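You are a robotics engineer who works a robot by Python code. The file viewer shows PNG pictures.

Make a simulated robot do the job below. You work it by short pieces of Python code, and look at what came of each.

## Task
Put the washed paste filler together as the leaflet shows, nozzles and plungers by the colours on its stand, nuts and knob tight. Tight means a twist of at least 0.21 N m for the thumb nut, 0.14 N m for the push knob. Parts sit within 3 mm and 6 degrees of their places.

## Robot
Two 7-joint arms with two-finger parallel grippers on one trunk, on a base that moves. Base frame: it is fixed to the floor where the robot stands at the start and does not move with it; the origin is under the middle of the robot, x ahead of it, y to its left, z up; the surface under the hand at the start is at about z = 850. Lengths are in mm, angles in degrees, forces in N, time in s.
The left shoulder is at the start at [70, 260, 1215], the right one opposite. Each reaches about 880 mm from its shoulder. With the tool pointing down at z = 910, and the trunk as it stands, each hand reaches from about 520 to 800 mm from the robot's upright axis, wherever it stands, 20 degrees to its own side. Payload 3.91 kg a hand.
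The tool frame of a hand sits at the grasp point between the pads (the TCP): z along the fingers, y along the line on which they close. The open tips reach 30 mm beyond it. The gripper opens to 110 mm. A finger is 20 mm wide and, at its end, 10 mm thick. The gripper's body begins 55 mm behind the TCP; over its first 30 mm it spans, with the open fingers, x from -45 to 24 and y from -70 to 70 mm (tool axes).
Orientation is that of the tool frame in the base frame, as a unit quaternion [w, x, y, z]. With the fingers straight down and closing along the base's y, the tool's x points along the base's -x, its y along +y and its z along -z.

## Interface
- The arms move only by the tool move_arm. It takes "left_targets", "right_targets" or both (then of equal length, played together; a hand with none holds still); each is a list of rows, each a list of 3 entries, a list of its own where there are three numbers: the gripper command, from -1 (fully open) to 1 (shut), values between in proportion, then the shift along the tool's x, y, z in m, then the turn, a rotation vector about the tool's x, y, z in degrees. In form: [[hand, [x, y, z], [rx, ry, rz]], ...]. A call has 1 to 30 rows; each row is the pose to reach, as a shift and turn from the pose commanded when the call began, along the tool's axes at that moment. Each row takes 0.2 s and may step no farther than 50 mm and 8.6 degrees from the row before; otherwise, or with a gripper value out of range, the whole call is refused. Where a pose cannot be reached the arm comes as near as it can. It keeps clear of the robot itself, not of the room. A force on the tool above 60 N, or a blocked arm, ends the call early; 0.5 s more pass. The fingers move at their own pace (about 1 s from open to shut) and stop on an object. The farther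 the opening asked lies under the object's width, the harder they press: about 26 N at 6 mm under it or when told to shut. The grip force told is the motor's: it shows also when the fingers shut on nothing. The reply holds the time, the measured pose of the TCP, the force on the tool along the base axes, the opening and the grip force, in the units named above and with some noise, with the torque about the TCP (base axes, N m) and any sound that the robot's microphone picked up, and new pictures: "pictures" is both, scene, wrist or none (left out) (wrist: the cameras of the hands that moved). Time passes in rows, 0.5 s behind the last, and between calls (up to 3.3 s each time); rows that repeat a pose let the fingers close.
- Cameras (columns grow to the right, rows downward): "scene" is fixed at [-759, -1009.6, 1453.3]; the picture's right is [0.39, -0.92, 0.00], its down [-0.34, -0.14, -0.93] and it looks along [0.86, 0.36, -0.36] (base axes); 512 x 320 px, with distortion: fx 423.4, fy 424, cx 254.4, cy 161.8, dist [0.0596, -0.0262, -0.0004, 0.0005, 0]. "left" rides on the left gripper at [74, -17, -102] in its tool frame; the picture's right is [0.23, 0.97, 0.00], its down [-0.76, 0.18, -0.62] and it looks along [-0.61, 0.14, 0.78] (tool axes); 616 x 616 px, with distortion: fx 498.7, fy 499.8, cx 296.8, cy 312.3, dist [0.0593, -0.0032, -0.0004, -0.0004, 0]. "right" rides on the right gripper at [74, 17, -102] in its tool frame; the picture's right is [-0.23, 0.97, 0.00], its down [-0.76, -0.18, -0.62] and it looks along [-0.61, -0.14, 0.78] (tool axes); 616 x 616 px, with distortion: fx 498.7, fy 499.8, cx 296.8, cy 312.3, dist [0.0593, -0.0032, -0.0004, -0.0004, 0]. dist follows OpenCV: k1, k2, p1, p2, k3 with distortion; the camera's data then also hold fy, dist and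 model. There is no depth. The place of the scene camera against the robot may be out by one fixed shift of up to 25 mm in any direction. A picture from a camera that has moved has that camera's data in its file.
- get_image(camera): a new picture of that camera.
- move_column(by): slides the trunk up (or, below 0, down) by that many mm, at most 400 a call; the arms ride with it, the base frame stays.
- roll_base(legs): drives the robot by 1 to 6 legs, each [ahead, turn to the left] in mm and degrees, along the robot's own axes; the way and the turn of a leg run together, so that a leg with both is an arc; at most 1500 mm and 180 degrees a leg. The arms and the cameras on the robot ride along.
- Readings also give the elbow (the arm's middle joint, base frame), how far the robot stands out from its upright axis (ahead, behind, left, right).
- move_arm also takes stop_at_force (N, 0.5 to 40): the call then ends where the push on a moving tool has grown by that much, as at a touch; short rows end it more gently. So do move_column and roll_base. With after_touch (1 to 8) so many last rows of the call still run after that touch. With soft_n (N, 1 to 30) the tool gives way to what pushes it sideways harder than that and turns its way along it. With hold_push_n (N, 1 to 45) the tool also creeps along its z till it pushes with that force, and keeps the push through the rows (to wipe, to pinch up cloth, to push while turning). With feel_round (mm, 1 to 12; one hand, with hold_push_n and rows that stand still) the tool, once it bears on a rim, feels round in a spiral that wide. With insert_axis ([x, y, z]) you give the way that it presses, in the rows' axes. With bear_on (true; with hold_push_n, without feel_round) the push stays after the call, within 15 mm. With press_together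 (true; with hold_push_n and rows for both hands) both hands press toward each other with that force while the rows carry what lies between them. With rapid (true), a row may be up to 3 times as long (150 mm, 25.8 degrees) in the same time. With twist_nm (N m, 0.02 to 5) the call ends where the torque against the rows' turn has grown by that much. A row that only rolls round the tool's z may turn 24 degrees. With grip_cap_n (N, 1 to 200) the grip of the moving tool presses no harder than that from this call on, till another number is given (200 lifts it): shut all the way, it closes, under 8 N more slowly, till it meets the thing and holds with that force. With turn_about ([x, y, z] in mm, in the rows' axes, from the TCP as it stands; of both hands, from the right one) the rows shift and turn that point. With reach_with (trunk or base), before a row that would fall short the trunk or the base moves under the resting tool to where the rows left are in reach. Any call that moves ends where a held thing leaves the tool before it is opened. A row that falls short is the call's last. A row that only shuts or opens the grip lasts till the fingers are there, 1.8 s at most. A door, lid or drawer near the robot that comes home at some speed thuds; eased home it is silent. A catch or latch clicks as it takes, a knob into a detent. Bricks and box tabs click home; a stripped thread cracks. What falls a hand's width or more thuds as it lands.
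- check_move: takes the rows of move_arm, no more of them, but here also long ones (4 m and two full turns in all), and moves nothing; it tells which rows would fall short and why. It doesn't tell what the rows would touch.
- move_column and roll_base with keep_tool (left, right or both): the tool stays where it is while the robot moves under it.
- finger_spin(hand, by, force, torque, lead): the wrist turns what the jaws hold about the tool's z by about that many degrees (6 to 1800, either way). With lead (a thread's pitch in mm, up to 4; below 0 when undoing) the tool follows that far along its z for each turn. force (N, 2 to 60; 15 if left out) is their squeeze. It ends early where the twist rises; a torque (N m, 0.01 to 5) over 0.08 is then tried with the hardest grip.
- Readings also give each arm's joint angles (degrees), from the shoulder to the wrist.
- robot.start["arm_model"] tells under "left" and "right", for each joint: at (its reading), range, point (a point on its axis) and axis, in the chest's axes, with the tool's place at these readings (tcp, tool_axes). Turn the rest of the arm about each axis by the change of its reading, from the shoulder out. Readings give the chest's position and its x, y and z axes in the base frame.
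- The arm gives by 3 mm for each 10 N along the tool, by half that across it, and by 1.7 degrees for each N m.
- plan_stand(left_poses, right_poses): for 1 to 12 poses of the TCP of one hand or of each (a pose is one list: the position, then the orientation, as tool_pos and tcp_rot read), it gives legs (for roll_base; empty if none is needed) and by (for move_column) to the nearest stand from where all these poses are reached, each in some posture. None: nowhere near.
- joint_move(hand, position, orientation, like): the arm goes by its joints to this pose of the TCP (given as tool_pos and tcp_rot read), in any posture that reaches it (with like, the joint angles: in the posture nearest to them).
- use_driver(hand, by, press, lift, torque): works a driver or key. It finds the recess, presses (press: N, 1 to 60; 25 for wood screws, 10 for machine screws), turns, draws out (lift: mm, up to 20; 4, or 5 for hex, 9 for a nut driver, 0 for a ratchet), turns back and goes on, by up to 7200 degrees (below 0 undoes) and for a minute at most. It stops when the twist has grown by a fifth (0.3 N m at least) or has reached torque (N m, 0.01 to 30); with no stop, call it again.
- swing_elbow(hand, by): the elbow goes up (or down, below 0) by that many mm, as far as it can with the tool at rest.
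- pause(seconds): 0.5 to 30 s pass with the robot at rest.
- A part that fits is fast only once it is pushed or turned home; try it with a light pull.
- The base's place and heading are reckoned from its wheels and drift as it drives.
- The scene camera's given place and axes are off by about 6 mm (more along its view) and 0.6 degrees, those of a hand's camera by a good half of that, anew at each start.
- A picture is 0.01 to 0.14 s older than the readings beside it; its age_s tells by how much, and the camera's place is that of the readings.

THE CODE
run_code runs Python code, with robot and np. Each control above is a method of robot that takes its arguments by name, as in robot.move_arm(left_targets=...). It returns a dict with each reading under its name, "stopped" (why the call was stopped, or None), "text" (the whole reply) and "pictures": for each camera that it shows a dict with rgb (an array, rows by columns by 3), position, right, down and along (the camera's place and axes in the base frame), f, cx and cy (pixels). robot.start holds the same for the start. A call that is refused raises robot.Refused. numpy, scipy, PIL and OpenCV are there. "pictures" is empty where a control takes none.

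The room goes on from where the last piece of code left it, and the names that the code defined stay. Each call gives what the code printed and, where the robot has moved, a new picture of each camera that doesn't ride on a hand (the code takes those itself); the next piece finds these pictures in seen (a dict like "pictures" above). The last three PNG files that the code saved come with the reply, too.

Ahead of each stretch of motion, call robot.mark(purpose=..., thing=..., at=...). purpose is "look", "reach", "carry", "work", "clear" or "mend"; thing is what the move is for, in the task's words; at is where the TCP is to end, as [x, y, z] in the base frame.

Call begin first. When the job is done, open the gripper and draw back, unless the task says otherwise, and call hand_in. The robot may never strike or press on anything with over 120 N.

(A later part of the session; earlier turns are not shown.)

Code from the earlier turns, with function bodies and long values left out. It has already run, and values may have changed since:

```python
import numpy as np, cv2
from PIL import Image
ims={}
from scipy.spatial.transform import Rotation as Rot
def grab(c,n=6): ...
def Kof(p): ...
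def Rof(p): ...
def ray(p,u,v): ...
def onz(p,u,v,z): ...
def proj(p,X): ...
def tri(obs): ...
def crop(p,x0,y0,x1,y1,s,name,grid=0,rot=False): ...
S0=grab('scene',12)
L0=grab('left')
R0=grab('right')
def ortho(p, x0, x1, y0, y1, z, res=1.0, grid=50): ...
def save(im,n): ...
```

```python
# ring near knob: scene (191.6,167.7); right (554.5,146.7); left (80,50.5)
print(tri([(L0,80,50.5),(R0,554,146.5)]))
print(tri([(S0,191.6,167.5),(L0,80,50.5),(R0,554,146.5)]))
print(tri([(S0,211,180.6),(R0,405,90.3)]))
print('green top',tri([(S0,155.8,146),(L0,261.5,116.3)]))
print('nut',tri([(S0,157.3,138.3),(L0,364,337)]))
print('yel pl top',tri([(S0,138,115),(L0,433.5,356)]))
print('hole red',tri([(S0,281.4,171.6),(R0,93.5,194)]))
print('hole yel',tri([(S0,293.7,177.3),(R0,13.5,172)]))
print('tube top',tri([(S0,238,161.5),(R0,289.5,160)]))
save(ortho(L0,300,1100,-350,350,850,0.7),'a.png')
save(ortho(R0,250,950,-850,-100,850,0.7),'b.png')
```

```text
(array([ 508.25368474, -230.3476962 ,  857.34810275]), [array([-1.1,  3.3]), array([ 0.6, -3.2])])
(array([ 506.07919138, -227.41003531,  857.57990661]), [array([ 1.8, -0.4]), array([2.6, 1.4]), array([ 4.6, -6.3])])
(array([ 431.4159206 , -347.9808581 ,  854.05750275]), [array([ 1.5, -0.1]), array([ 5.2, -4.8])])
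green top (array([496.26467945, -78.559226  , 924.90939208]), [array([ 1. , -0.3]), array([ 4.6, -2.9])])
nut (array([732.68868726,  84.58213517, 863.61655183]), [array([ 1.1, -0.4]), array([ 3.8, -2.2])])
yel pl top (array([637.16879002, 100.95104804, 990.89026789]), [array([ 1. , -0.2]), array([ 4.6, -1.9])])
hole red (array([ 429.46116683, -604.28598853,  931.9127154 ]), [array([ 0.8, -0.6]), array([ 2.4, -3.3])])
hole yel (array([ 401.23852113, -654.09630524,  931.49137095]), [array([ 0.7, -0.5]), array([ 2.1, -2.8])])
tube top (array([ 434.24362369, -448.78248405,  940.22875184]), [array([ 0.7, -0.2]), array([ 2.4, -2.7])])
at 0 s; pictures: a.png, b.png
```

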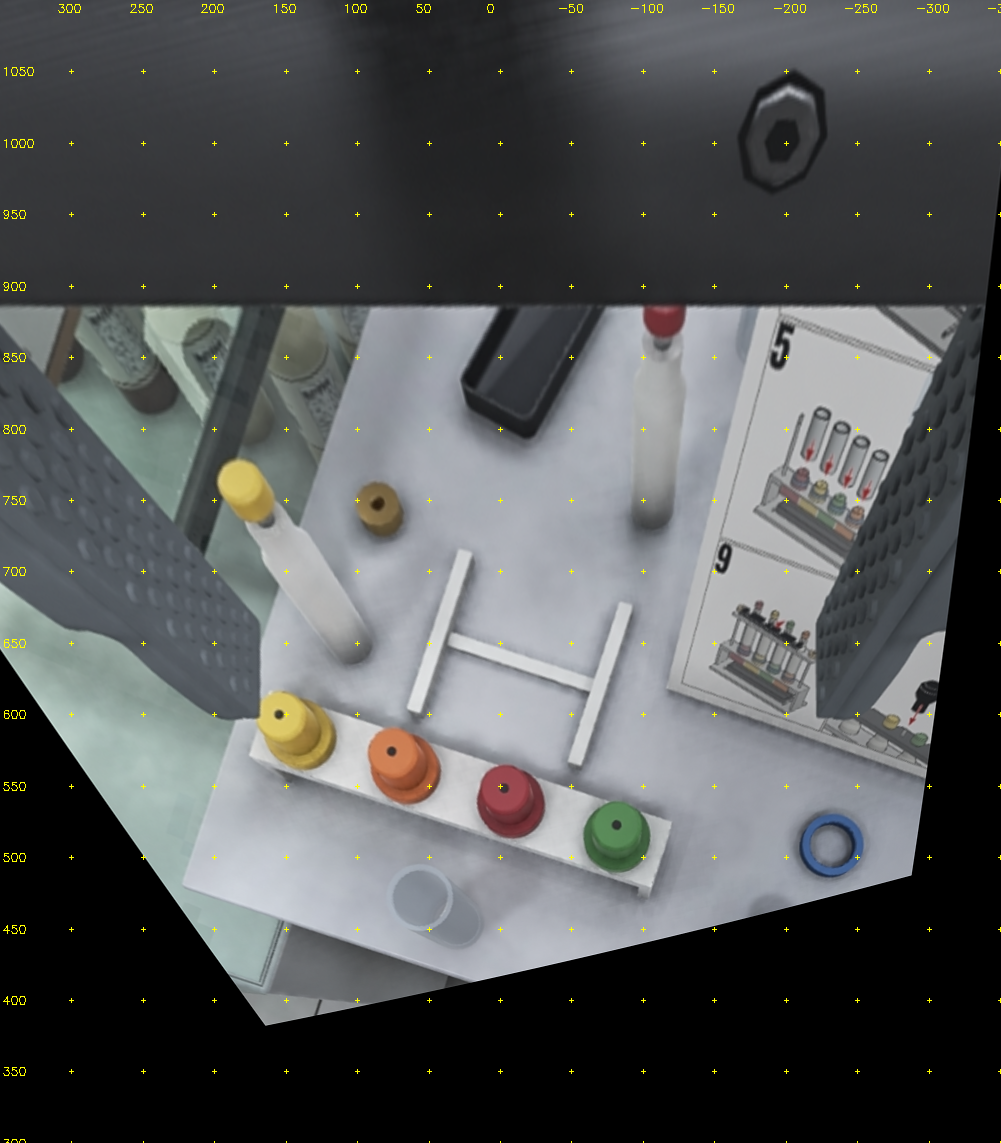

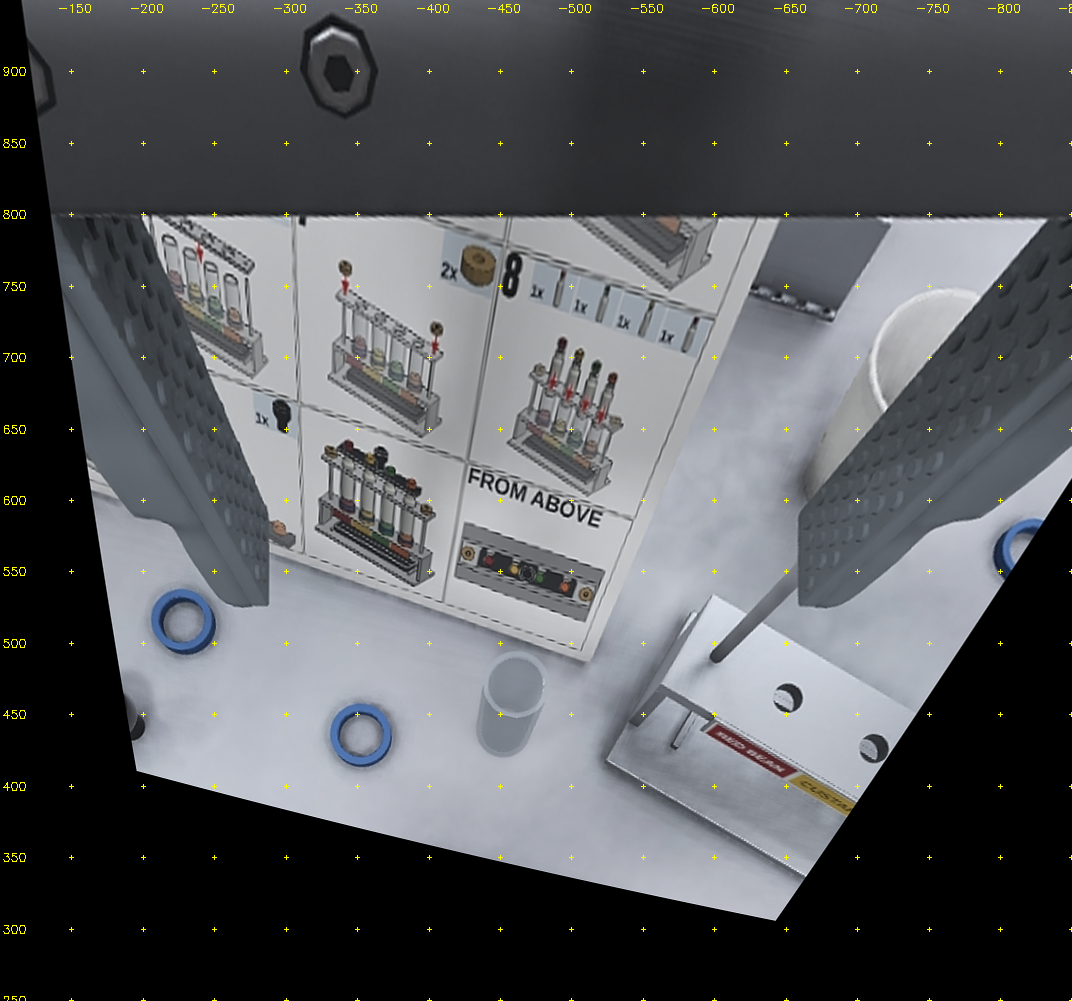

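```python
def vert_top(p,base,u,v):
    o,d=ray(p,u,v); t=((base[:2]-o[:2])@d[:2])/(d[:2]@d[:2]); return o+t*d
b=onz(S0,333.4,196,931); print('postR',b,vert_top(S0,b,336.3,153.5),vert_top(S0,b,336,160))
for n,uv in dict(postL=(271.7,166.8),h1=(281.4,171.6),h2=(293.7,177.3),h3=(306.7,183.5),h4=(320.8,190.3),cFR=(331,202.3),cBR=(346,196.2),cFL=(261.5,168)).items(): print(n,onz(S0,*uv,931).round(1))
for n,uv in dict(baseFR=(322,228),baseFL=(254,190.3),baseBR=(348,218)).items(): print(n,onz(S0,*uv,855).round(1))
print('leaflet TR', tri([(S0,288,100.2)]) if 0 else '')
bl=onz(L0,208,206,850); br=onz(R0,241,189,850); print('leaflet bottom',bl,br)
# leaflet top right: assume it lies in the vertical plane through br perpendicular to the bottom edge
e=(bl-br);e/=np.linalg.norm(e)
o,d=ray(S0,287.8,100); t=((br-o)@e)/(d@e); print('top right',o+t*d)
AM=robot.start['arm_model']
class Arm:
    def __init__(s,h):
        m=AM[h]; s.q0=np.array(m['at']); s.lim=np.array(m['range']); s.P=np.array(m['point']); s.A=np.array(m['axis']); s.A/=np.linalg.norm(s.A,axis=1)[:,None]
        s.t=np.array(m['tcp']); s.R=Rot.from_matrix(np.array(m['tool_axes']).T).as_matrix()
    def fk(s,q,full=False):
        R=np.eye(3);t=np.zeros(3);Ps=[];As=[]
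        for i in range(7):
            Ps.append(R@s.P[i]+t);As.append(R@s.A[i])
            a=s.A[i];th=np.radians(q[i]-s.q0[i]);K=np.array([[0,-a[2],a[1]],[a[2],0,-a[0]],[-a[1],a[0],0]])
            Ri=np.eye(3)+np.sin(th)*K+(1-np.cos(th))*K@K
            t=R@(s.P[i]-Ri@s.P[i])+t; R=R@Ri
        p=R@s.t+t
        return (p,R@s.R,np.array(Ps),np.array(As)) if full else (p,R@s.R)
    def ik(s,p,R,q,it=60,marg=3):
        q=np.array(q,float)
        for k in range(it):
            pp,RR,Ps,As=s.fk(q,True)
            e=np.r_[p-pp,200*Rot.from_matrix(R@RR.T).as_rotvec()]
            if np.linalg.norm(e)<0.3: break
            J=np.r_[np.cross(As,pp-Ps).T,200*As.T]
            n=np.linalg.norm(e); e=e*min(1,80/n)
            act=np.ones(7)
            for _ in range(3):
                Jm=J*act; dq=np.degrees(Jm.T@np.linalg.solve(Jm@Jm.T+100*np.eye(6),e))
                bad=((q+dq<s.lim[:,0]+marg)&(dq<0))|((q+dq>s.lim[:,1]-marg)&(dq>0))
                if not bad.any(): break
                act[bad]=0
            q=np.clip(q+dq,s.lim[:,0]+marg,s.lim[:,1]-marg)
        return q,np.linalg.norm(np.r_[p-pp,200*Rot.from_matrix(R@RR.T).as_rotvec()])
ARM={h:Arm(h) for h in ('left','right')}
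for h in ARM: print(h,ARM[h].fk(np.zeros(7),True))
```

```text
postR [ 315.71183105 -795.98577551  931.        ] [ 315.56774967 -795.26342932 1057.69374423] [ 315.66664064 -795.75866962 1038.98518814]
postL [ 452.4 -559.7  931. ]
h1 [ 426.2 -602.7  931. ]
h2 [ 397.9 -653.1  931. ]
h3 [ 368.6 -703.2  931. ]
h4 [ 338.5 -754.1  931. ]
cFR [ 274.7 -798.9  931. ]
cBR [ 328.2 -828.6  931. ]
cFL [ 429.7 -532.7  931. ]
baseFR [ 260.7 -782.   855. ]
baseFL [ 411.9 -513.6  855. ]
baseBR [ 345.7 -836.6  855. ]
leaflet TR 
leaflet bottom [ 618.97251738 -117.02447492  850.        ] [ 487.55346579 -512.2124041   850.        ]
top right [ 614.87570659 -554.5531916  1118.2698316 ]
left (array([  70.04135045,  260.21093663, -878.01572693]), array([[-9.99999930e-01, -6.27557706e-09,  3.75303246e-04],
       [-7.44788723e-08,  9.99999983e-01, -1.81728484e-04],
       [-3.75303238e-04, -1.81728500e-04, -9.99999913e-01]]), array([[ 6.98000000e+01,  1.88100000e+02,  0.00000000e+00],
       [ 6.98087686e+01,  2.60399995e+02, -2.59579558e-02],
       [ 6.98197301e+01,  2.60437965e+02, -1.13523660e+02],
       [ 1.00881530e+02,  2.60389751e+02, -3.78411830e+02],
       [ 6.99311720e+01,  2.60355967e+02, -6.10523234e+02],
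       [ 6.99587682e+01,  2.60280550e+02, -6.88015773e+02],
       [ 6.99636953e+01,  2.60289475e+02, -7.43015772e+02]]), array([[ 0.00000000e+00, -9.99999980e-01,  1.99999996e-04],
       [ 9.99999968e-01, -2.11901777e-05,  2.50144724e-04],
       [-2.29481186e-04,  2.01202038e-04,  9.99999953e-01],
       [ 6.34353623e-06, -9.99999972e-01,  2.35312913e-04],
       [ 9.99999961e-01, -2.02926816e-05,  2.77284961e-04],
       [ 3.24782312e-05, -9.99999990e-01,  1.37702633e-04],
       [-3.75383246e-04,  1.81688484e-04,  9.99999913e-01]]))
right (array([  69.7991879, -260.2435706, -877.7740159]), array([[-9.99999998e-01, -3.56137018e-05, -5.46920932e-05],
       [-3.56020813e-05,  9.99999977e-01, -2.12458160e-04],
       [ 5.46996584e-05, -2.12456213e-04, -9.99999976e-01]]), array([[ 6.98000000e+01, -1.87500000e+02,  1.00000000e-01],
       [ 6.98020428e+01, -2.59900000e+02,  1.00144814e-01],
       [ 6.98439769e+01, -2.59957503e+02, -1.13397366e+02],
       [ 1.00914817e+02, -2.60027510e+02, -3.78273729e+02],
       [ 6.99316656e+01, -2.60093654e+02, -6.10303426e+02],
       [ 6.99069699e+01, -2.60100326e+02, -6.87773997e+02],
       [ 6.98605039e+01, -2.60182360e+02, -7.42774007e+02]]), array([[ 0.00000000e+00, -9.99999980e-01,  1.99999996e-04],
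       [-9.99999997e-01, -2.82149505e-05, -7.34129948e-05],
       [ 1.58176858e-05, -2.22976079e-04, -9.99999975e-01],
       [ 3.37152422e-05, -9.99999973e-01,  2.30576485e-04],
       [-9.99999999e-01, -2.36668377e-05,  3.77661072e-05],
       [ 4.93067542e-05, -9.99999967e-01,  2.50555952e-04],
       [-5.44421005e-05, -2.12258152e-04, -9.99999976e-01]]))
at 0 s; pictures: none, as the robot has not moved
```

```python
ang=np.radians(-17.7); NV=np.array([np.cos(ang),np.sin(ang)]); UV=np.array([-np.sin(ang),np.cos(ang)])
def toc(p): return np.array([p[:2]@UV, p[:2]@NV-391])
def fromc(u,v): return UV*u+NV*(v+391)
def Rdown(yaw,tilt=0,roll=0):
    # yaw: heading of the tool's -x (the way the camera looks); tilt>0 leans the tips toward that heading
    return (Rot.from_euler('z',yaw,degrees=True)*Rot.from_euler('y',-tilt,degrees=True)*Rot.from_euler('x',roll,degrees=True)).as_matrix()@np.diag([-1.,1,-1])
def quat(R):
    x,y,z,w=Rot.from_matrix(R).as_quat(); return [float(w),float(x),float(y),float(z)]
def Rq(q): return Rot.from_quat([q[1],q[2],q[3],q[0]]).as_matrix()
def pose(p,R): return [float(a) for a in p]+quat(R)
def legs_end(legs,x=0,y=0.9,h=-0.3):
    h=np.radians(h)
    for a,t in legs:
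        t=np.radians(t)
        if abs(t)<1e-6: x+=a*np.cos(h);y+=a*np.sin(h)
        else:
            r=a/t; x+=r*(np.sin(h+t)-np.sin(h)); y+=-r*(np.cos(h+t)-np.cos(h)); h+=t
    return np.array([x,y]),np.degrees(h)
tests={'tray':[pose([890,-50,890],Rdown(-30))],
'tray+stand':[pose([870,-40,890],Rdown(-30)),pose([340,-754,970],Rdown(-120))],
'deep':[pose([1050,-200,890],Rdown(-30))],
'all':[pose([870,-40,890],Rdown(-30)),pose([340,-754,970],Rdown(-120)),pose([560,-815,885],Rdown(-90)),pose([400,-920,885],Rdown(-90)),pose([733,85,885],Rdown(-30))]}
for n,ps in tests.items():
    try:
        r=robot.plan_stand(left_poses=ps); print(n,r['text'],{k:v for k,v in r.items() if k not in('text','pictures')})
        if r.get('legs'):
            p,h=legs_end(r['legs']); print('   end',p,h,toc(p))
    except Exception as e: print(n,e)
crop(S0,180,0,270,110,10,'a.png',grid=10)
crop(S0,0,0,200,320,4,'b.png')
```

```text
tray legs: [[75.0, 0.0], [0.0, -60.0]]
by: -100.0 {'stopped': None, 'legs': [[75.0, 0.0], [0.0, -60.0]], 'by': -100.0}
   end [74.99897192  0.50730271] -60.29999999999999 [  23.28545475 -319.70560512]
tray+stand legs: [[0.0, -90.0], [150.0, 0.0]]
by: -100.0 {'stopped': None, 'legs': [[0.0, -90.0], [150.0, 0.0]], 'by': -100.0}
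   end [  -0.78539457 -149.09794384] -90.3 [-142.27865394 -346.41751092]
deep legs: None
by: None {'stopped': None, 'legs': None, 'by': None}
all legs: None
by: None {'stopped': None, 'legs': None, 'by': None}
at 0 s; pictures: scene, a.png, b.png
```

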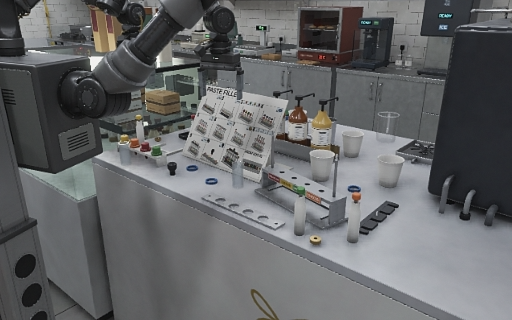

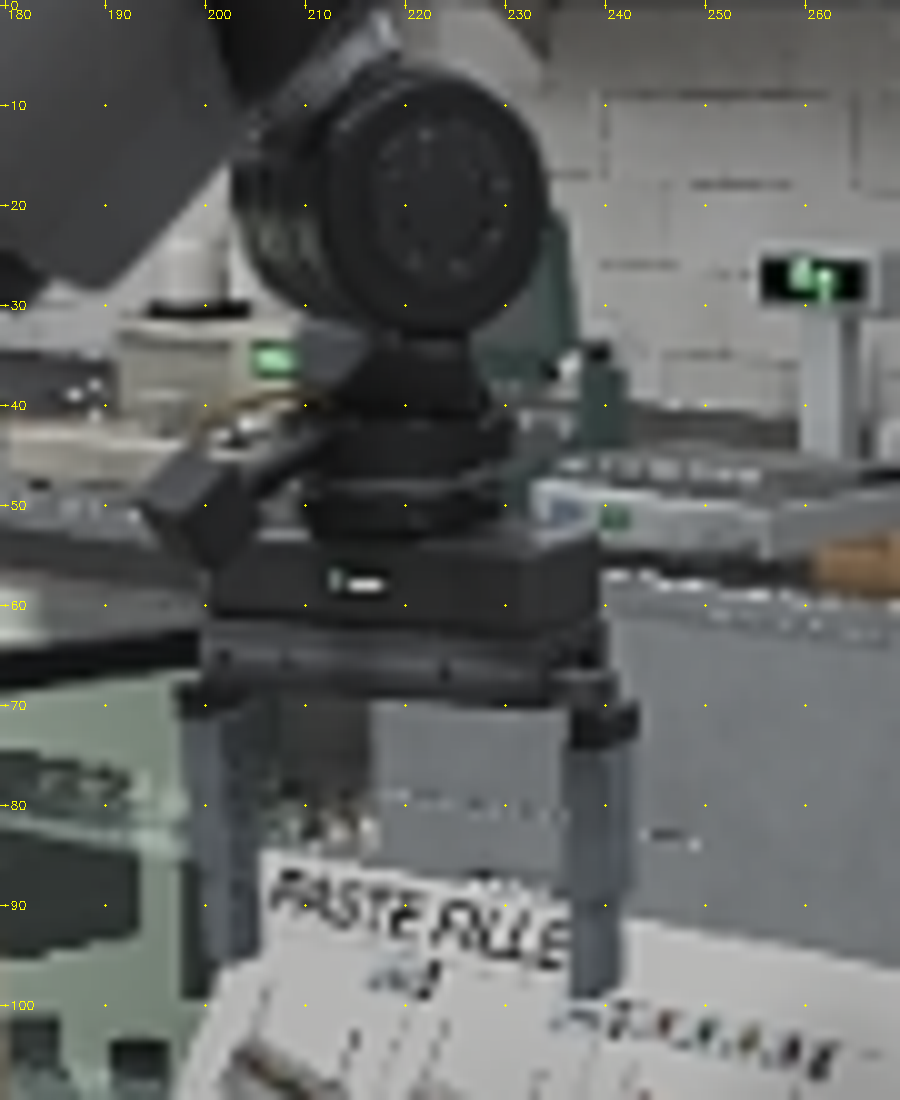

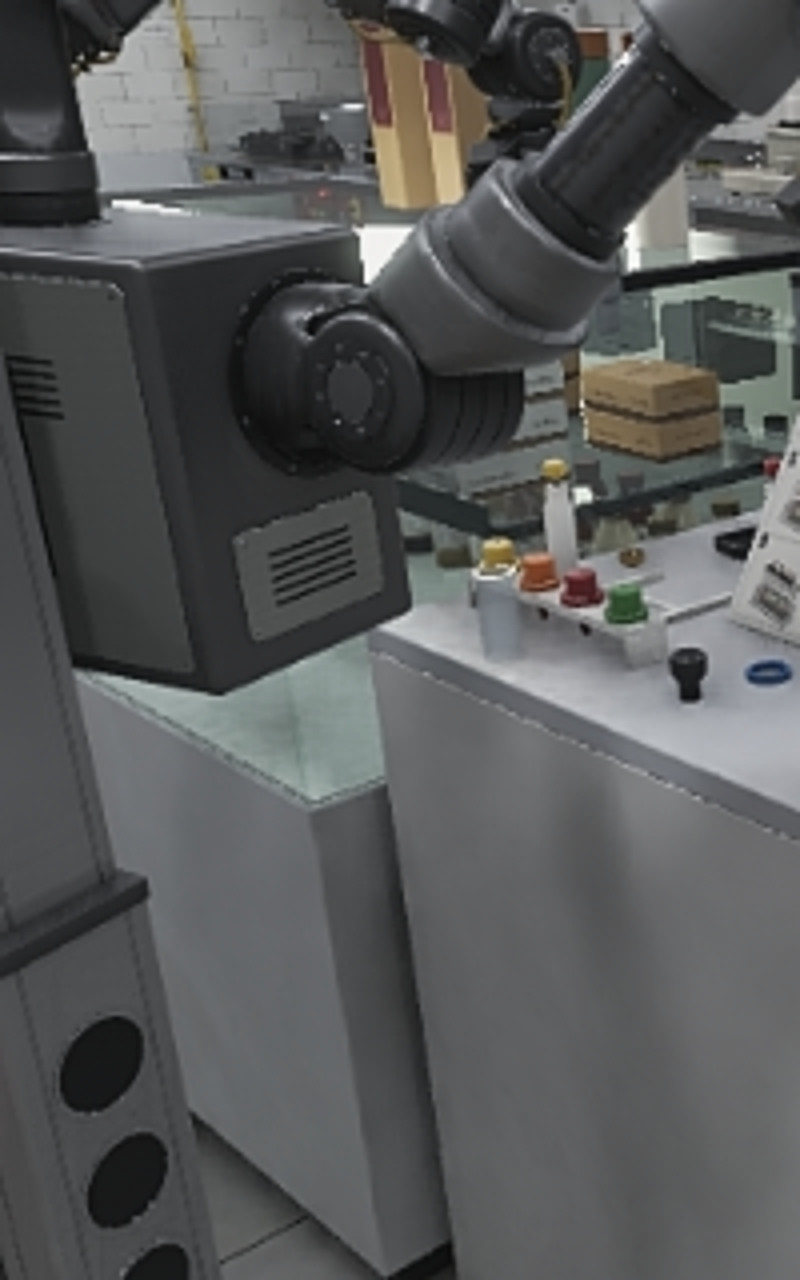

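```python
import time
t0=time.time()
for u,v in [(-200,540),(-200,580),(-200,620),(-400,560),(0,580),(100,500)]:
    p=fromc(u,v)
    r=robot.plan_stand(left_poses=[pose([p[0],p[1],890],Rdown(-18))])
    if r.get('legs'):
        pp,h=legs_end(r['legs']); print(u,v,r['legs'],r['by'],'end',toc(pp).round(),round(h+17.7,1))
    else: print(u,v,r['text'])
items=dict(trayN=(850,-20,895),tube3=(860,-180,930),nut1=(733,85,883),ypl=(640,101,985),rpl=(742,-106,985),ynoz=(562,110,940),gnoz=(496,-78,940),tube1=(450,30,930),tube2=(434,-449,930),ring1=(508,-230,882),ring2=(432,-350,882),ring3=(560,-815,882),knob=(425,-195,900),plate=(280,-520,882),gpl=(215,-735,985),opl=(235,-875,985),nut2=(205,-780,883),bar=(400,-920,882),h1=(426,-603,970),h4=(338,-754,970),h4hi=(338,-754,1200),h1hi=(426,-603,1200))
def reach(h,st,p,R,zc=1215,seeds=None):
    x,y,hd=st; Rb=Rot.from_euler('z',hd,degrees=True).as_matrix()
    pl=Rb.T@(np.array(p,float)-[x,y,zc]); Rl=Rb.T@R
    best=None
    for s in seeds or [[60,60,-60,60,-40,20,0],[100,70,-90,50,-20,50,90],[90,90,-90,50,0,50,-90]]:
        q,e=ARM[h].ik(pl,Rl,s)
        if best is None or e<best[1]: best=(q,e)
        if e<1: break
    return best
for st in [(0,-150,-90),(10,-190,-90),(-10,-190,-107)]:
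    print(st,toc(np.array(st[:2])))
    sh=np.array(st[:2])+Rot.from_euler('z',st[2],degrees=True).apply([70,260,0])[:2]
    for n,p in items.items():
        d=np.array(p[:2])-sh; yaw=np.degrees(np.arctan2(d[1],d[0]))
        q,e=reach('left',st,p,Rdown(yaw))
        print('  ',n,int(np.linalg.norm(d)),int(yaw),q.round(),round(e,1))
print(time.time()-t0)
```

```text
-200 540 [[0.0, -90.0], [225.0, 0.0]] -100.0 end [-214. -324.] -72.6
-200 580 legs: None
by: None
-200 620 legs: None
by: None
-400 560 legs: None
by: None
0 580 legs: None
by: None
100 500 [[75.0, 0.0], [0.0, -90.0]] -100.0 end [  23. -320.] -72.6
(0, -150, -90) [-142.89922219 -345.39504086]
   trayN 622 18 [  82.  116. -126.   37.  -63.   35.  128.] 0.0
   tube3 601 3 [  -3.  110. -101.   66.   19.   43. -167.] 0.3
   nut1 562 32 [  71.  138. -131.   73.  -40.   28.  155.] 0.0
   ypl 497 40 [  43.  141. -139.   91.  -14.   38.  169.] 40.4
   rpl 495 13 [  -7.  124. -116.   98.   32.   27. -167.] 0.0
   ynoz 447 47 [  39.  142. -138.  115.  -15.   10. -159.] 71.6
   gnoz 275 31 [ -15.  100. -144.  138.   77.    0.  162.] 37.1
   tube1 314 52 [  16.  134. -127.  141.   -5.   -7. -148.] 96.8
   tube2 287 -52 [ -44.  141.   -5.  131.  -27.    2. -168.] 42.5
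   ring1 248 -2 [-41. 117. -82. 138.  41. -15. 163.] 32.8
   ring2 215 -37 [ -53.  111.   11.  138.  -54.  -13. -158.] 51.4
   ring3 666 -63 [  88.   28. -144.   23.  -54.   46.  130.] 17.6
   knob 166 8 [  38.  117. -104.  135.  -31.   -2. -163.] 94.3
   plate 300 -86 [ 79.  52. -93. 129. -80.  -9. 164.] 32.2
   gpl 516 -94 [ 105.   23. -112.   85.  -75.   15.  147.] 0.0
   opl 655 -92 [ 101.    3. -137.   33.  -66.   43.  125.] 14.7
   nut2 562 -95 [ 87.  16. -98.  60. -80.   2. 128.] 0.0
   bar 713 -78 [  86.   12. -137.   14.  -59.   41.  112.] 62.4
   h1 417 -66 [ 124.   55. -139.  114.  -65.   10.  166.] 0.2
   h4 539 -81 [ 103.   33. -113.   77.  -77.   14.  141.] 0.0
   h4hi 539 -81 [ 133.   20. -140.   66.  -80.   49.  131.] 0.0
   h1hi 417 -66 [ -24.  132.   44.  123.  -76.   27. -169.] 80.4
(10, -190, -90) [-177.96535083 -323.70710361]
   trayN 627 22 [  84.  118. -131.   35.  -62.   38.  128.] 0.1
   tube3 595 7 [   6.  111. -112.   68.   19.   42. -168.] 0.3
   nut1 577 36 [  68.  137. -142.   70.  -26.   34.  163.] 0.0
   ypl 516 44 [  39.  144. -136.   99.  -15.   26. -168.] 58.5
   rpl 496 18 [  -2.  123. -125.   97.   34.   27. -166.] 0.0
   ynoz 471 51 [  54.  144. -142.   90.  -32.   34.  168.] 71.3
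   gnoz 290 38 [  25.  137. -142.  141.   12.   -9.  167.] 49.1
   tube1 341 58 [  33.  138. -133.  135.  -22.   -3. -157.] 102.0
   tube2 250 -49 [ -46.  121.   15.  134.  -55.    2. -165.] 55.8
   ring1 239 7 [-51. 113. -84. 138.  51. -14. 167.] 29.7
   ring2 185 -29 [-62. 135. -48. 138.  31. -13. 166.] 61.7
   ring3 626 -62 [  87.   29. -130.   19.  -71.   37.  115.] 0.2
   knob 168 22 [  55.  128. -123.  139.  -32.   -8. -162.] 78.8
   plate 260 -87 [ 101.   50. -130.  133.  -54.  -10.  161.] 50.9
   gpl 478 -96 [ 108.   25. -114.   97.  -71.   14.  155.] 0.0
   opl 615 -93 [  99.    6. -119.   36.  -81.   28.  117.] 0.1
   nut2 524 -97 [  89.   20. -104.   77.  -76.    3.  140.] 0.0
   bar 672 -78 [  89.   13. -142.   23.  -55.   44.  129.] 22.9
   h1 376 -65 [ -46.  144.   19.  132.  -47.   -2. -160.] 57.9
   h4 498 -82 [ 107.   37. -116.   91.  -74.   13.  150.] 0.1
   h4hi 498 -82 [ 137.   26. -133.   81.  -80.   43.  140.] 0.0
   h1hi 376 -65 [ 156.   52. -134.  119.  -78.   35.  169.] 37.7
(-10, -190, -107) [-184.04601205 -342.76033324]
   trayN 705 26 [  81.  141. -141.   43.  -38.   37.  146.] 50.1
   tube3 659 13 [  87.  130. -107.   31.  -75.   15.  114.] 27.7
   nut1 663 39 [ -50.   26.  137.   52.   29. -104.  -16.] 50.2
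   ypl 605 45 [  72.  142. -142.   45.  -70.   40.  155.] 117.8
   rpl 570 23 [  59.  141. -140.   65.  -30.   52.  155.] 31.9
   ynoz 560 52 [  72.  141. -141.   60.  -75.   29.  169.] 177.4
   gnoz 377 42 [  39.  141. -134.  134.  -30.   -8. -145.] 106.7
   tube1 430 57 [  45.  142. -135.  131.  -46.   -5. -136.] 178.7
   tube2 245 -28 [-51. 134. -77. 139.  43.  -4. 169.] 35.5
   ring1 307 19 [  51.  137. -132.  136.  -26.  -18. -161.] 38.6
   ring2 214 -4 [ -27.  108. -102.  141.   46.  -17.  164.] 36.7
   ring3 590 -54 [  85.   68. -101.   47.  -77.    9.  122.] 0.1
   knob 248 33 [  47.  139. -142.  132.  -15.    0. -165.] 68.5
   plate 196 -71 [-59. 127. -14. 140.  -3. -25. 159.] 61.8
   gpl 402 -90 [ 112.   54. -116.  117.  -78.    8.  168.] 0.1
   opl 542 -88 [ 109.   42. -122.   77.  -75.   18.  142.] 0.0
   nut2 447 -91 [  91.   50. -106.  100.  -75.   -2.  155.] 0.0
   bar 614 -72 [  89.   42. -118.   32.  -73.   23.  118.] 0.1
   h1 340 -52 [  -0.  112.  -18.  136.  -66.   -0. -168.] 27.6
   h4 437 -74 [ 126.   56. -141.  123.  -72.   -3. -165.] 75.0
   h4hi 437 -74 [-17. 140.  13. 100. -68.  44. 156.] 0.1
   h1hi 340 -52 [ 14. 144. -21. 119. -61.  47. 163.] 21.9
8.990262746810913
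at 0 s; pictures: scene
```

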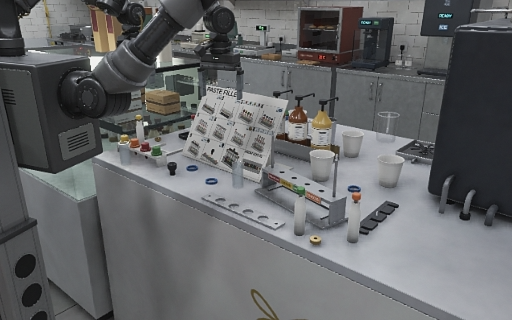

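```python
def fk_batch(arm,Q):
    N=len(Q);R=np.tile(np.eye(3),(N,1,1));t=np.zeros((N,3));Ps=[];As=[]
    for i in range(7):
        Ps.append(R@arm.P[i]+t);As.append(R@arm.A[i])
        a=arm.A[i];th=np.radians(Q[:,i]-arm.q0[i])[:,None,None];K=np.array([[0,-a[2],a[1]],[a[2],0,-a[0]],[-a[1],a[0],0]])
        Ri=np.eye(3)+np.sin(th)*K+(1-np.cos(th))*(K@K)
        t=np.einsum('nij,nj->ni',R,arm.P[i]-Ri@arm.P[i])+t;R=R@Ri
    return R@arm.t+t,R@arm.R,np.stack(Ps,1),np.stack(As,1)
def ik_batch(arm,P,Z,Q,it=80,marg=5):
    Q=Q.copy();lo=arm.lim[:,0]+marg;hi=arm.lim[:,1]-marg
    for k in range(it):
        p,R,Ps,As=fk_batch(arm,Q); z=R[:,:,2]
        e=np.c_[P-p,200*(Z-z)]; n=np.linalg.norm(e,axis=1); e=e*np.minimum(1,80/np.maximum(n,1e-9))[:,None]
        J=np.concatenate([np.cross(As,p[:,None]-Ps),200*np.cross(As,z[:,None])],2).transpose(0,2,1)
        act=np.ones_like(Q)
        for _ in range(3):
            Jm=J*act[:,None]; dq=np.degrees(np.einsum('nji,nj->ni',Jm,np.linalg.solve(Jm@Jm.transpose(0,2,1)+100*np.eye(6),e[...,None])[...,0]))
            act[((Q+dq<lo)&(dq<0))|((Q+dq>hi)&(dq>0))]=0
        Q=np.clip(Q+dq,lo,hi)
    return Q,n
rs=np.arange(150,701,50); azs=np.arange(-45,151,15)
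for dz in (0,150,260,360):
    G=np.array([[70+r*np.cos(np.radians(a)),260+r*np.sin(np.radians(a)),-dz-190] for r in rs for a in azs])
    out=[]
    for s in ([100,40,-115,80,-60,15,0],[60,120,-120,70,-30,30,0],[20,60,-40,90,-50,0,0]):
        Q,n=ik_batch(ARM['left'],G,np.tile([0,0,-1.],(len(G),1)),np.tile(np.array(s,float),(len(G),1))); out.append(n<1)
    ok=np.array(out).reshape(3,len(rs),len(azs))
    print('dz',dz,'az',azs)
    for i,r in enumerate(rs): print(r,' '.join('%3s'%(''.join(c for c,o in zip('abc',ok[:,i,j]) if o) or '.') for j in range(len(azs))))
```

```text
dz 0 az [-45 -30 -15   0  15  30  45  60  75  90 105 120 135 150]
150   .   .   .   .   .   .   .   .   .   .   .   .   .   .
200   .   .   .   .   .   .   .   .   .   .   .   .   .   .
250   .   .   .   .   .   .   .   .   .   .   .   .   .   .
300   .   .   .   .   .   .   .   .   .   .   .   .   .   .
350 abc abc  ac  ac abc   b  bc abc abc  bc abc abc   .   .
400 abc  ac  ac  ac  ab  ab  bc abc abc abc  bc  bc   .   .
450 abc  ac  ac  ac  ab  ab  bc abc abc abc  bc abc   .   .
500 abc  ac  ac  ac  ac  ab   b  bc abc abc abc abc   .   .
550   .  ac  ac  ac  ac abc   b  bc  bc abc abc abc   .   .
600   . abc  ac  ac  ac abc   b  bc abc abc abc abc   .   .
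650   .   .   .   .   .   .   b   b  bc abc abc abc   a   .
700   .   .   .   .   .   .   .   .   .   .   .   .   .   .
dz 150 az [-45 -30 -15   0  15  30  45  60  75  90 105 120 135 150]
150   .   .   .   .   .   .   .   .   .   .   .   .   .   .
200   .   .   .   .   .   .   .   .   .   .   .   .   .   .
250   .   .   .   .   .   .   .   .   .   .   .   .   .   .
300 abc abc abc  ab   a abc abc abc abc abc abc abc   c   .
350 abc abc abc   a  ac  ab abc abc abc abc abc abc   .   .
400 abc abc  ac abc abc  ab abc abc abc abc abc abc   .   .
450 abc abc abc  ac abc  ab abc abc abc abc abc abc   .   .
500 abc abc  ac abc abc abc abc abc abc abc abc abc   .   .
550   . abc abc abc abc  ac abc abc abc abc abc  ab   .   .
600   . abc  ac abc abc abc abc abc abc abc abc  ab   .   .
650   .   .   .   .   .   .   .   .   a abc   .   .   .   .
700   .   .   .   .   .   .   .   .   .   .   .   .   .   .
dz 260 az [-45 -30 -15   0  15  30  45  60  75  90 105 120 135 150]
150   .   .   .   .   .   .   .   .   .   .   .   .   .   .
200  ac  ac   a abc abc abc abc abc abc abc  ac  ac  ac   c
250 abc   a abc  ac abc abc abc abc abc abc  ac  ac  ac   c
300 abc abc abc abc abc abc abc abc abc abc  ac   c  ac   c
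350 abc abc abc abc abc abc abc abc abc abc abc   c  ac   c
400 abc abc abc abc abc abc abc abc abc abc abc   c   c   c
450 abc abc abc abc abc abc abc abc abc abc abc abc   c   c
500 abc abc abc abc abc abc abc abc abc abc abc abc   c   c
550   . abc abc abc abc abc abc abc abc abc  ac abc   c   c
600   .   . abc abc abc abc abc abc abc abc   c   c  ab   .
650   .   .   .   .   .   .   .   .   .   .   .   .   .   .
700   .   .   .   .   .   .   .   .   .   .   .   .   .   .
dz 360 az [-45 -30 -15   0  15  30  45  60  75  90 105 120 135 150]
150 abc abc abc abc abc abc abc abc abc abc  ac  ac  ac  ac
200 abc abc abc abc abc abc abc abc abc  ac  ac  ac  ac  ac
250 abc abc abc abc abc abc abc abc abc abc  ac  ac  ac  ac
300 abc abc abc abc abc abc abc abc abc abc  ac  ac  ac  ac
350 abc abc abc abc abc abc abc abc abc abc  ac  ac  ac  ac
400 abc abc abc abc abc abc abc abc abc abc  ac  ac  ac  ac
450 abc abc abc abc abc abc abc abc abc abc abc  ac  ac  ac
500  bc abc abc abc abc abc abc abc abc abc  ac   c  ac  ac
550   . abc abc abc abc abc abc abc abc abc  ac  bc abc  ac
600   .   .   .   .   .   .   .   .   .   .   .   .   .   .
650   .   .   .   .   .   .   .   .   .   .   .   .   .   .
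700   .   .   .   .   .   .   .   .   .   .   .   .   .   .
at 0 s; pictures: none, as the robot has not moved
```

```python
ST={'last':robot.start}; GR={'left':-1.0,'right':-1.0}; VIEWS={}; LOG=[]
def upd(r,show=True,hand='left'):
    if 'left_tool_pos' in r: ST['last']=r
    if show: rep(r,hand)
    return r
def cur(h='left'):
    r=ST['last']; return np.array(r[h+'_tool_pos'],float),Rq(r[h+'_tcp_rot'])
def ypr(R):
    a=Rot.from_matrix(R@np.diag([-1.,1,-1])).as_euler('ZYX',degrees=True); return np.round([a[0],-a[1],a[2]],2)
def rep(r,h='left'):
    p,R=cur(h)
    print(f"t={r['clock']} stop={r['stopped']} {h} p={p} ytr={ypr(R)} F={r[h+'_contact_force']} T={r[h+'_wrist_torque']} w={r[h+'_gripper_width']} g={r[h+'_grip_force']} q={r[h+'_joint angles']} chest={r['chest position']}")
    known=('clock','left_','right_','trunk travel','robot x','stands out','chest ')
    ex=[l for l in r['text'].split('\n') if l and not l.startswith(known)]
    if ex: print('   >>',ex)
def gcmd(w): return float(np.clip(1-2*w/110,-1,1))
def dense(p0,R0,g0,wps,blend=60):
    P=[np.array(p0,float)];Rs=[R0];G=[g0];B=[0]
    for w in wps:
        P.append(np.array(w[0],float));Rs.append(w[1] if w[1] is not None else Rs[-1]);G.append(w[2] if len(w)>2 and w[2] is not None else G[-1]);B.append(w[3] if len(w)>3 else blend)
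    n=len(P)-1
    def at(i,f):
        rv=Rot.from_matrix(Rs[i].T@Rs[i+1]).as_rotvec()
        return P[i]+(P[i+1]-P[i])*f, Rs[i]@Rot.from_rotvec(rv*f).as_matrix(), G[i]+(G[i+1]-G[i])*f
    def mix(a,b,f): return a[0]+(b[0]-a[0])*f, a[1]@Rot.from_rotvec(Rot.from_matrix(a[1].T@b[1]).as_rotvec()*f).as_matrix(), a[2]+(b[2]-a[2])*f
    Ls=[max(np.linalg.norm(P[i+1]-P[i]),1e-6) for i in range(n)]
    fa=[0 if i==0 else min(0.5,B[i]/Ls[i]) for i in range(n)]; fb=[0 if i==n-1 else min(0.5,B[i+1]/Ls[i]) for i in range(n)]
    out=[]
    for i in range(n):
        for f in np.linspace(fa[i],1-fb[i],25): out.append(at(i,f))
        if i<n-1 and (fb[i]>0 or fa[i+1]>0):
            a=at(i,1-fb[i]);m=at(i,1.);b=at(i+1,fa[i+1])
            for f in np.linspace(0,1,16)[1:-1]: out.append(mix(mix(a,m,f),mix(m,b,f),f))
    return out,mix
def sample(p0,R0,g0,wps,v=45,w=8,blend=60,N=None,ease=True):
    D,mix=dense(p0,R0,g0,wps,blend)
    ds=[max(np.linalg.norm(b[0]-a[0])/v,np.degrees(Rot.from_matrix(a[1].T@b[1]).magnitude())/w,1e-9) for a,b in zip(D,D[1:])]
    S=np.r_[0,np.cumsum(ds)];T=S[-1]
    def prof(n):
        k=np.arange(n); return np.minimum(1,np.minimum((k+1)*0.45,(n-k)*0.34)) if ease else np.ones(n)
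    if N is None:
        N=1
        while prof(N).sum()<T: N+=1
    s=np.cumsum(prof(N)); s=s/s[-1]*T; out=[]
    for x in s:
        i=int(min(max(np.searchsorted(S,x)-1,0),len(D)-2)); out.append(mix(D[i],D[i+1],float(np.clip((x-S[i])/ds[i],0,1))))
    return out
def torows(p0,R0,smp):
    return [[float(np.clip(g,-1,1)),[float(a) for a in R0.T@(p-p0)/1000],[float(a) for a in np.degrees(Rot.from_matrix(R0.T@R).as_rotvec())]] for p,R,g in smp]
def mkrows(h,wps,g=None,hold=0,**k):
    p0,R0=cur(h); smp=sample(p0,R0,GR[h] if g is None else g,wps,**k); smp+=[smp[-1]]*hold
    return torows(p0,R0,smp)
def chk(h,wps,**k):
    rows=mkrows(h,wps,**k); 
    r=robot.check_move(**{h+'_targets':rows[:30]}); print(len(rows),'rows:',r['text']); return r
def run(h,rows,show=True,**kw):
    r=robot.move_arm(**{h+'_targets':rows},**kw); GR[h]=rows[-1][0]; return upd(r,show,h)
def shot(name,c='left',n=3):
    p=grab(c,n); p['state']={k:v for k,v in ST['last'].items() if k not in('pictures','text')}; p['cam']=c; p['epoch']=ST.get('epoch',0); VIEWS[name]=p; return p
def show(p,name,s=2,grid=0): crop(p,0,0,p['rgb'].shape[1],p['rgb'].shape[0],s,name,grid)
for n_,p_,c_ in (('S0',S0,'scene'),('L0',L0,'left'),('R0',R0,'right')):
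    p_['state']={k:v for k,v in robot.start.items() if k not in('pictures','text')};p_['cam']=c_;p_['epoch']=0;VIEWS[n_]=p_
wl=[([520,90,1250],Rdown(-20,12))]; wr=[([390,-230,1230],Rdown(-15,27))]
rl=mkrows('left',wl,N=8); rr=mkrows('right',wr,N=8)
r=robot.check_move(left_targets=rl,right_targets=rr); print(r)
print(np.round([x[1] for x in rr],3))
```

```text
{'stopped': None, 'text': 'left hand would fall short: row 6, 7, 8 (row 6: joint 3, 7 at its end (1 is at the shoulder); short by 29.0 mm and 4.0 degrees; another posture of the arm reaches the last pose; with reach_with the robot looks for a place from which the rows are in reach)\nright hand would fall short: row 4, 5, 6, 7, 8 (row 4: joint 2, 7 at its end (1 is at the shoulder); short by 17.0 mm and 3.0 degrees; another posture of the arm reaches the last pose; with reach_with the robot looks for a place from which the rows are in reach)', 'left hand would fall short': 'row 6, 7, 8 (row 6: joint 3, 7 at its end (1 is at the shoulder); short by 29.0 mm and 4.0 degrees; another posture of the arm reaches the last pose; with reach_with the robot looks for a place from which the rows are in reach)', 'right hand would fall short': 'row 4, 5, 6, 7, 8 (row 4: joint 2, 7 at its end (1 is at the shoulder); short by 17.0 mm and 3.0 degrees; another posture of the arm reaches the last pose; with reach_with the robot looks for a place from which the rows are in reach)', 'pictures': {}}
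[[-0.001  0.014 -0.002]
 [-0.004  0.043 -0.007]
 [-0.007  0.074 -0.013]
 [-0.01   0.106 -0.018]
 [-0.012  0.137 -0.023]
 [-0.015  0.169 -0.029]
 [-0.017  0.19  -0.032]
 [-0.018  0.201 -0.034]]
at 0 s; pictures: scene
```

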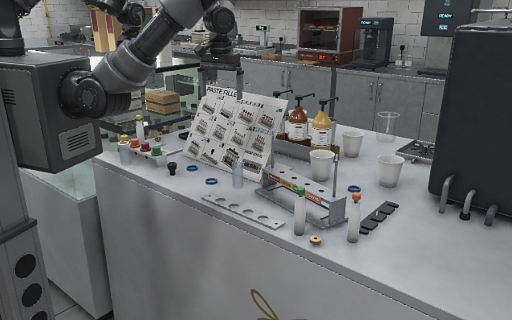

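```python
def stance(u,v,phi): 
    p=fromc(u,v); return (p[0],p[1],-17.7-phi)
def emu(h,st,dz,wps,verbose=True):
    x,y,hd=st; Rb=Rot.from_euler('z',hd,degrees=True).as_matrix()
    r=ST['last']; x0,y0,h0=r['robot x, y, heading']; Rc=Rot.from_euler('z',h0,degrees=True).as_matrix()
    p0,R0=cur(h); smp=[]
    for p,R in wps:
        smp.append((Rc@Rb.T@(np.array(p,float)-[x,y,dz])+[x0,y0,0],Rc@Rb.T@R,0))
    t=robot.check_move(**{h+'_targets':torows(p0,R0,smp)})['text']
    return t
def C(u,v,z): p=fromc(u,v); return np.array([p[0],p[1],z])
H1=np.array([428,-603.5,931.]);H4=np.array([340,-755,931.])
def up(p,z): return np.array([p[0],p[1],z],float)
for phi in (30,38,46):
  for dz in (60,120):
    st=stance(-250,-325,phi)
    hov=(up(H4,1180),Rdown(60))
    pre=[(C(-480,150,1280),Rdown(10)),hov]
    T={'tray':pre+[(C(-200,260,1250),Rdown(90)),(C(200,400,1230),Rdown(149,-20)),(np.array([880,-60,895.]),Rdown(149,-25)),(C(200,400,1200),Rdown(149,-20)),(C(-200,260,1220),Rdown(90,-10)),(C(-500,130,1100),Rdown(60,-25)),(C(-520,160,900),Rdown(60,-25))],
       'noz':pre+[(up(H4,970),Rdown(60)),(up(H4,1100),Rdown(60)),(C(-200,220,1120),Rdown(80)),(C(276,111,1050),Rdown(110)),(C(276,111,940),Rdown(110)),(C(276,111,1050),Rdown(110)),(C(-80,200,1050),Rdown(90)),(up(H1,1110),Rdown(60)),(up(H1,970),Rdown(60)),(up(H1,1110),Rdown(60)),(C(-80,200,1050),Rdown(90)),(C(76,105,1000),Rdown(90)),(C(76,105,940),Rdown(90))],
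       'rings':pre+[(C(-202,127,1000),Rdown(60)),(C(-202,127,882),Rdown(60)),(C(-65,163,882),Rdown(70)),(C(-410,34,882),Rdown(72)),(C(-681,41,882),Rdown(60)),(C(-663,152,1080),Rdown(60)),(up(H4,1200),Rdown(60)),(up(H1,1200),Rdown(60))],
       'far':pre+[(C(-200,260,1250),Rdown(90)),(C(304,282,1100),Rdown(120)),(C(304,282,882),Rdown(120)),(C(200,400,1200),Rdown(130)),(C(90,483,1200),Rdown(130)),(C(90,483,950),Rdown(130))]}
    for n,w in T.items(): print(phi,dz,n,emu('left',st,dz,w)[:170])
```

```text
30 60 tray left hand would fall short: row 2, 4, 5, 6, 7 (row 2: the arm would meet the robot's body; short by 48.0 mm and 14.0 degrees; another posture of the arm reaches the last 
30 60 noz left hand would fall short: row 2, 3, 4, 6, 7, 8, 9, 14, 15 (row 2: the arm would meet the robot's body; short by 48.0 mm and 14.0 degrees; another posture of the arm rea
30 60 rings left hand would fall short: row 2, 7, 8, 9 (row 2: the arm would meet the robot's body; short by 48.0 mm and 14.0 degrees; another posture of the arm reaches the last pos
30 60 far left hand would fall short: row 2, 4, 5, 6, 7, 8 (row 2: the arm would meet the robot's body; short by 48.0 mm and 14.0 degrees; another posture of the arm reaches the la
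30 120 tray left hand would fall short: row 2, 4, 5, 6, 7, 8, 9 (row 2: the arm would meet the robot's body; short by 20.0 mm and 6.0 degrees; another posture of the arm reaches the 
30 120 noz left hand would fall short: row 2, 3, 4, 6, 7, 8, 9 (row 2: the arm would meet the robot's body; short by 20.0 mm and 6.0 degrees; another posture of the arm reaches the 
30 120 rings left hand would fall short: row 2, 7, 8, 9 (row 2: the arm would meet the robot's body; short by 20.0 mm and 6.0 degrees; another posture of the arm reaches the last pose
30 120 far left hand would fall short: row 2, 4, 5, 6, 7, 8 (row 2: the arm would meet the robot's body; short by 20.0 mm and 6.0 degrees; another posture of the arm reaches the las
38 60 tray left hand would fall short: row 4, 5, 6, 7 (row 4: joint 3, 5 at its end (1 is at the shoulder); short by 366.0 mm and 258.0 degrees; another posture of the arm reaches t
38 60 noz left hand would fall short: row 6, 7, 8, 9, 14, 15 (row 6: joint 3, 5 at its end (1 is at the shoulder); short by 375.0 mm and 23.0 degrees; another posture of the arm re
38 60 rings left hand would fall short: row 3, 7, 8 (row 3: joint 3, 4 at its end (1 is at the shoulder); short by 18.0 mm and 0.0 degrees; another posture of the arm reaches the las
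38 60 far left hand would fall short: row 4, 5, 6, 7, 8 (row 4: joint 3, 5 at its end (1 is at the shoulder); short by 449.0 mm and 26.0 degrees; another posture of the arm reaches
38 120 tray left hand would fall short: row 4, 5, 6, 7 (row 4: joint 3, 5 at its end (1 is at the shoulder); short by 339.0 mm and 240.0 degrees; another posture of the arm reaches t
38 120 noz left hand would fall short: row 6, 7, 8, 9, 14, 15 (row 6: joint 3, 5 at its end (1 is at the shoulder); short by 356.0 mm and 22.0 degrees; another posture of the arm re
38 120 rings left hand would fall short: row 7, 8 (row 7: joint 2 at its end (1 is at the shoulder); short by 36.0 mm and 2.0 degrees; another posture of the arm reaches the last pose
38 120 far left hand would fall short: row 4, 5, 6, 7, 8 (row 4: joint 3, 5 at its end (1 is at the shoulder); short by 426.0 mm and 24.0 degrees; another posture of the arm reaches
46 60 tray left hand would fall short: row 3, 4, 5, 6, 7 (row 3: joint 3, 5 at its end (1 is at the shoulder); short by 10.0 mm and 1.0 degrees; another posture of the arm reaches t
46 60 noz left hand would fall short: row 6, 7, 8, 9, 10, 13, 14, 15 (row 6: joint 3, 5 at its end (1 is at the shoulder); short by 454.0 mm and 28.0 degrees; another posture of th
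46 60 rings left hand would fall short: row 3, 4, 5, 6 (row 3: joint 4 at its end (1 is at the shoulder); short by 98.0 mm and 0.0 degrees; another posture of the arm reaches the las
46 60 far left hand would fall short: row 3, 4, 5, 6, 7, 8 (row 3: joint 3, 5 at its end (1 is at the shoulder); short by 10.0 mm and 1.0 degrees; another posture of the arm reache
46 120 tray left hand would fall short: row 4, 5, 6, 7 (row 4: joint 3, 5 at its end (1 is at the shoulder); short by 417.0 mm and 294.0 degrees; another posture of the arm reaches t
46 120 noz left hand would fall short: row 6, 7, 8, 9, 13, 14, 15 (row 6: joint 3, 4, 5 at its end (1 is at the shoulder); short by 436.0 mm and 27.0 degrees; another posture of the
46 120 rings left hand would fall short: row 3 (row 3: joint 3, 4 at its end (1 is at the shoulder); short by 47.0 mm and 0.0 degrees; another posture of the arm reaches the last pose
46 120 far left hand would fall short: row 4, 5, 6, 7, 8 (row 4: joint 3, 5 at its end (1 is at the shoulder); short by 517.0 mm and 324.0 degrees; another posture of the arm reache
at 0 s; pictures: scene
```

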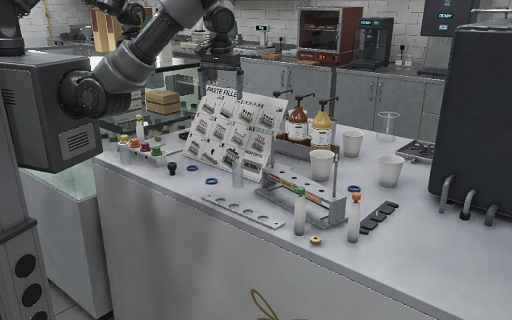

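```python
for phi in (34,40):
  for dz in (150,210):
    st=stance(-250,-325,phi)
    pre=[(C(-480,150,1280),Rdown(10)),(up(H4,1130),Rdown(60))]
    T={'tray':pre+[(C(-400,150,1120),Rdown(60)),(C(-100,190,1080),Rdown(90)),(C(180,250,1090),Rdown(120,-10)),(C(220,400,1080),Rdown(149,-20)),(np.array([870,-50,895.]),Rdown(149,-28)),(C(220,400,1080),Rdown(149,-20)),(C(180,220,1090),Rdown(120,-20)),(C(-100,150,1080),Rdown(90,-25)),(C(-500,100,1000),Rdown(60,-25)),(C(-520,160,900),Rdown(60,-25))],
       'noz':pre+[(up(H4,970),Rdown(60)),(up(H4,1100),Rdown(60)),(C(-400,130,1080),Rdown(60)),(C(-100,170,1020),Rdown(80)),(C(276,111,1010),Rdown(110)),(C(276,111,940),Rdown(110)),(C(276,111,1010),Rdown(110)),(C(-80,180,1020),Rdown(90)),(up(H1,1110),Rdown(60)),(up(H1,970),Rdown(60)),(up(H1,1110),Rdown(60)),(C(-80,200,1020),Rdown(90)),(C(76,105,1000),Rdown(90)),(C(76,105,940),Rdown(90))],
       'rings':pre+[(C(-202,127,1000),Rdown(60)),(C(-202,127,882),Rdown(60)),(C(-65,163,882),Rdown(70)),(C(-57,73,900),Rdown(70)),(C(-410,34,882),Rdown(72)),(C(-600,41,1082),Rdown(60)),(C(-663,152,1080),Rdown(60)),(up(H4,1200),Rdown(60)),(up(H1,1200),Rdown(60))],
       'far':pre+[(C(-400,150,1120),Rdown(60)),(C(-100,190,1080),Rdown(90)),(C(304,282,1100),Rdown(120)),(C(304,282,882),Rdown(120)),(C(200,400,1100),Rdown(130)),(C(90,483,1050),Rdown(130)),(C(90,483,950),Rdown(130))]}
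    for n,w in T.items(): print(phi,dz,n,emu('left',st,dz,w)[:150])
```

```text
34 150 tray left hand would fall short: row 6, 7, 8, 9, 10, 11, 12 (row 6: joint 1, 7 at its end (1 is at the shoulder); short by 95.0 mm and 206.0 degrees; anoth
34 150 noz every row is in reach
34 150 rings left hand would fall short: row 9, 10 (row 9: joint 2 at its end (1 is at the shoulder); short by 46.0 mm and 0.0 degrees; another posture of the arm 
34 150 far left hand would fall short: row 5, 6, 7 (row 5: joint 3, 5 at its end (1 is at the shoulder); short by 310.0 mm and 22.0 degrees; another posture of t
34 210 tray left hand would fall short: row 6, 7, 8, 9, 10, 11, 12 (row 6: joint 1, 7 at its end (1 is at the shoulder); short by 99.0 mm and 212.0 degrees; anoth
34 210 noz left hand would fall short: row 3 (row 3: joint 2, 3 at its end (1 is at the shoulder); short by 21.0 mm and 0.0 degrees; another posture of the arm r
34 210 rings left hand would fall short: row 9, 10 (row 9: joint 2 at its end (1 is at the shoulder); short by 55.0 mm and 0.0 degrees; another posture of the arm 
34 210 far left hand would fall short: row 7, 9 (row 7: joint 3, 7 at its end (1 is at the shoulder); short by 210.0 mm and 273.0 degrees; another posture of the
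40 150 tray left hand would fall short: row 5, 6, 7, 8, 9, 10, 11, 12 (row 5: joint 3, 5 at its end (1 is at the shoulder); short by 252.0 mm and 29.0 degrees; an
40 150 noz every row is in reach
40 150 rings every row is in reach
40 150 far left hand would fall short: row 5, 6, 7, 8 (row 5: joint 3, 5 at its end (1 is at the shoulder); short by 378.0 mm and 28.0 degrees; another posture o
40 210 tray left hand would fall short: row 6, 9, 10, 11, 12 (row 6: joint 1, 7 at its end (1 is at the shoulder); short by 99.0 mm and 213.0 degrees; another pos
40 210 noz every row is in reach
40 210 rings every row is in reach
40 210 far left hand would fall short: row 7 (row 7: joint 3, 7 at its end (1 is at the shoulder); short by 206.0 mm and 268.0 degrees; another posture of the ar
at 0 s; pictures: scene
```

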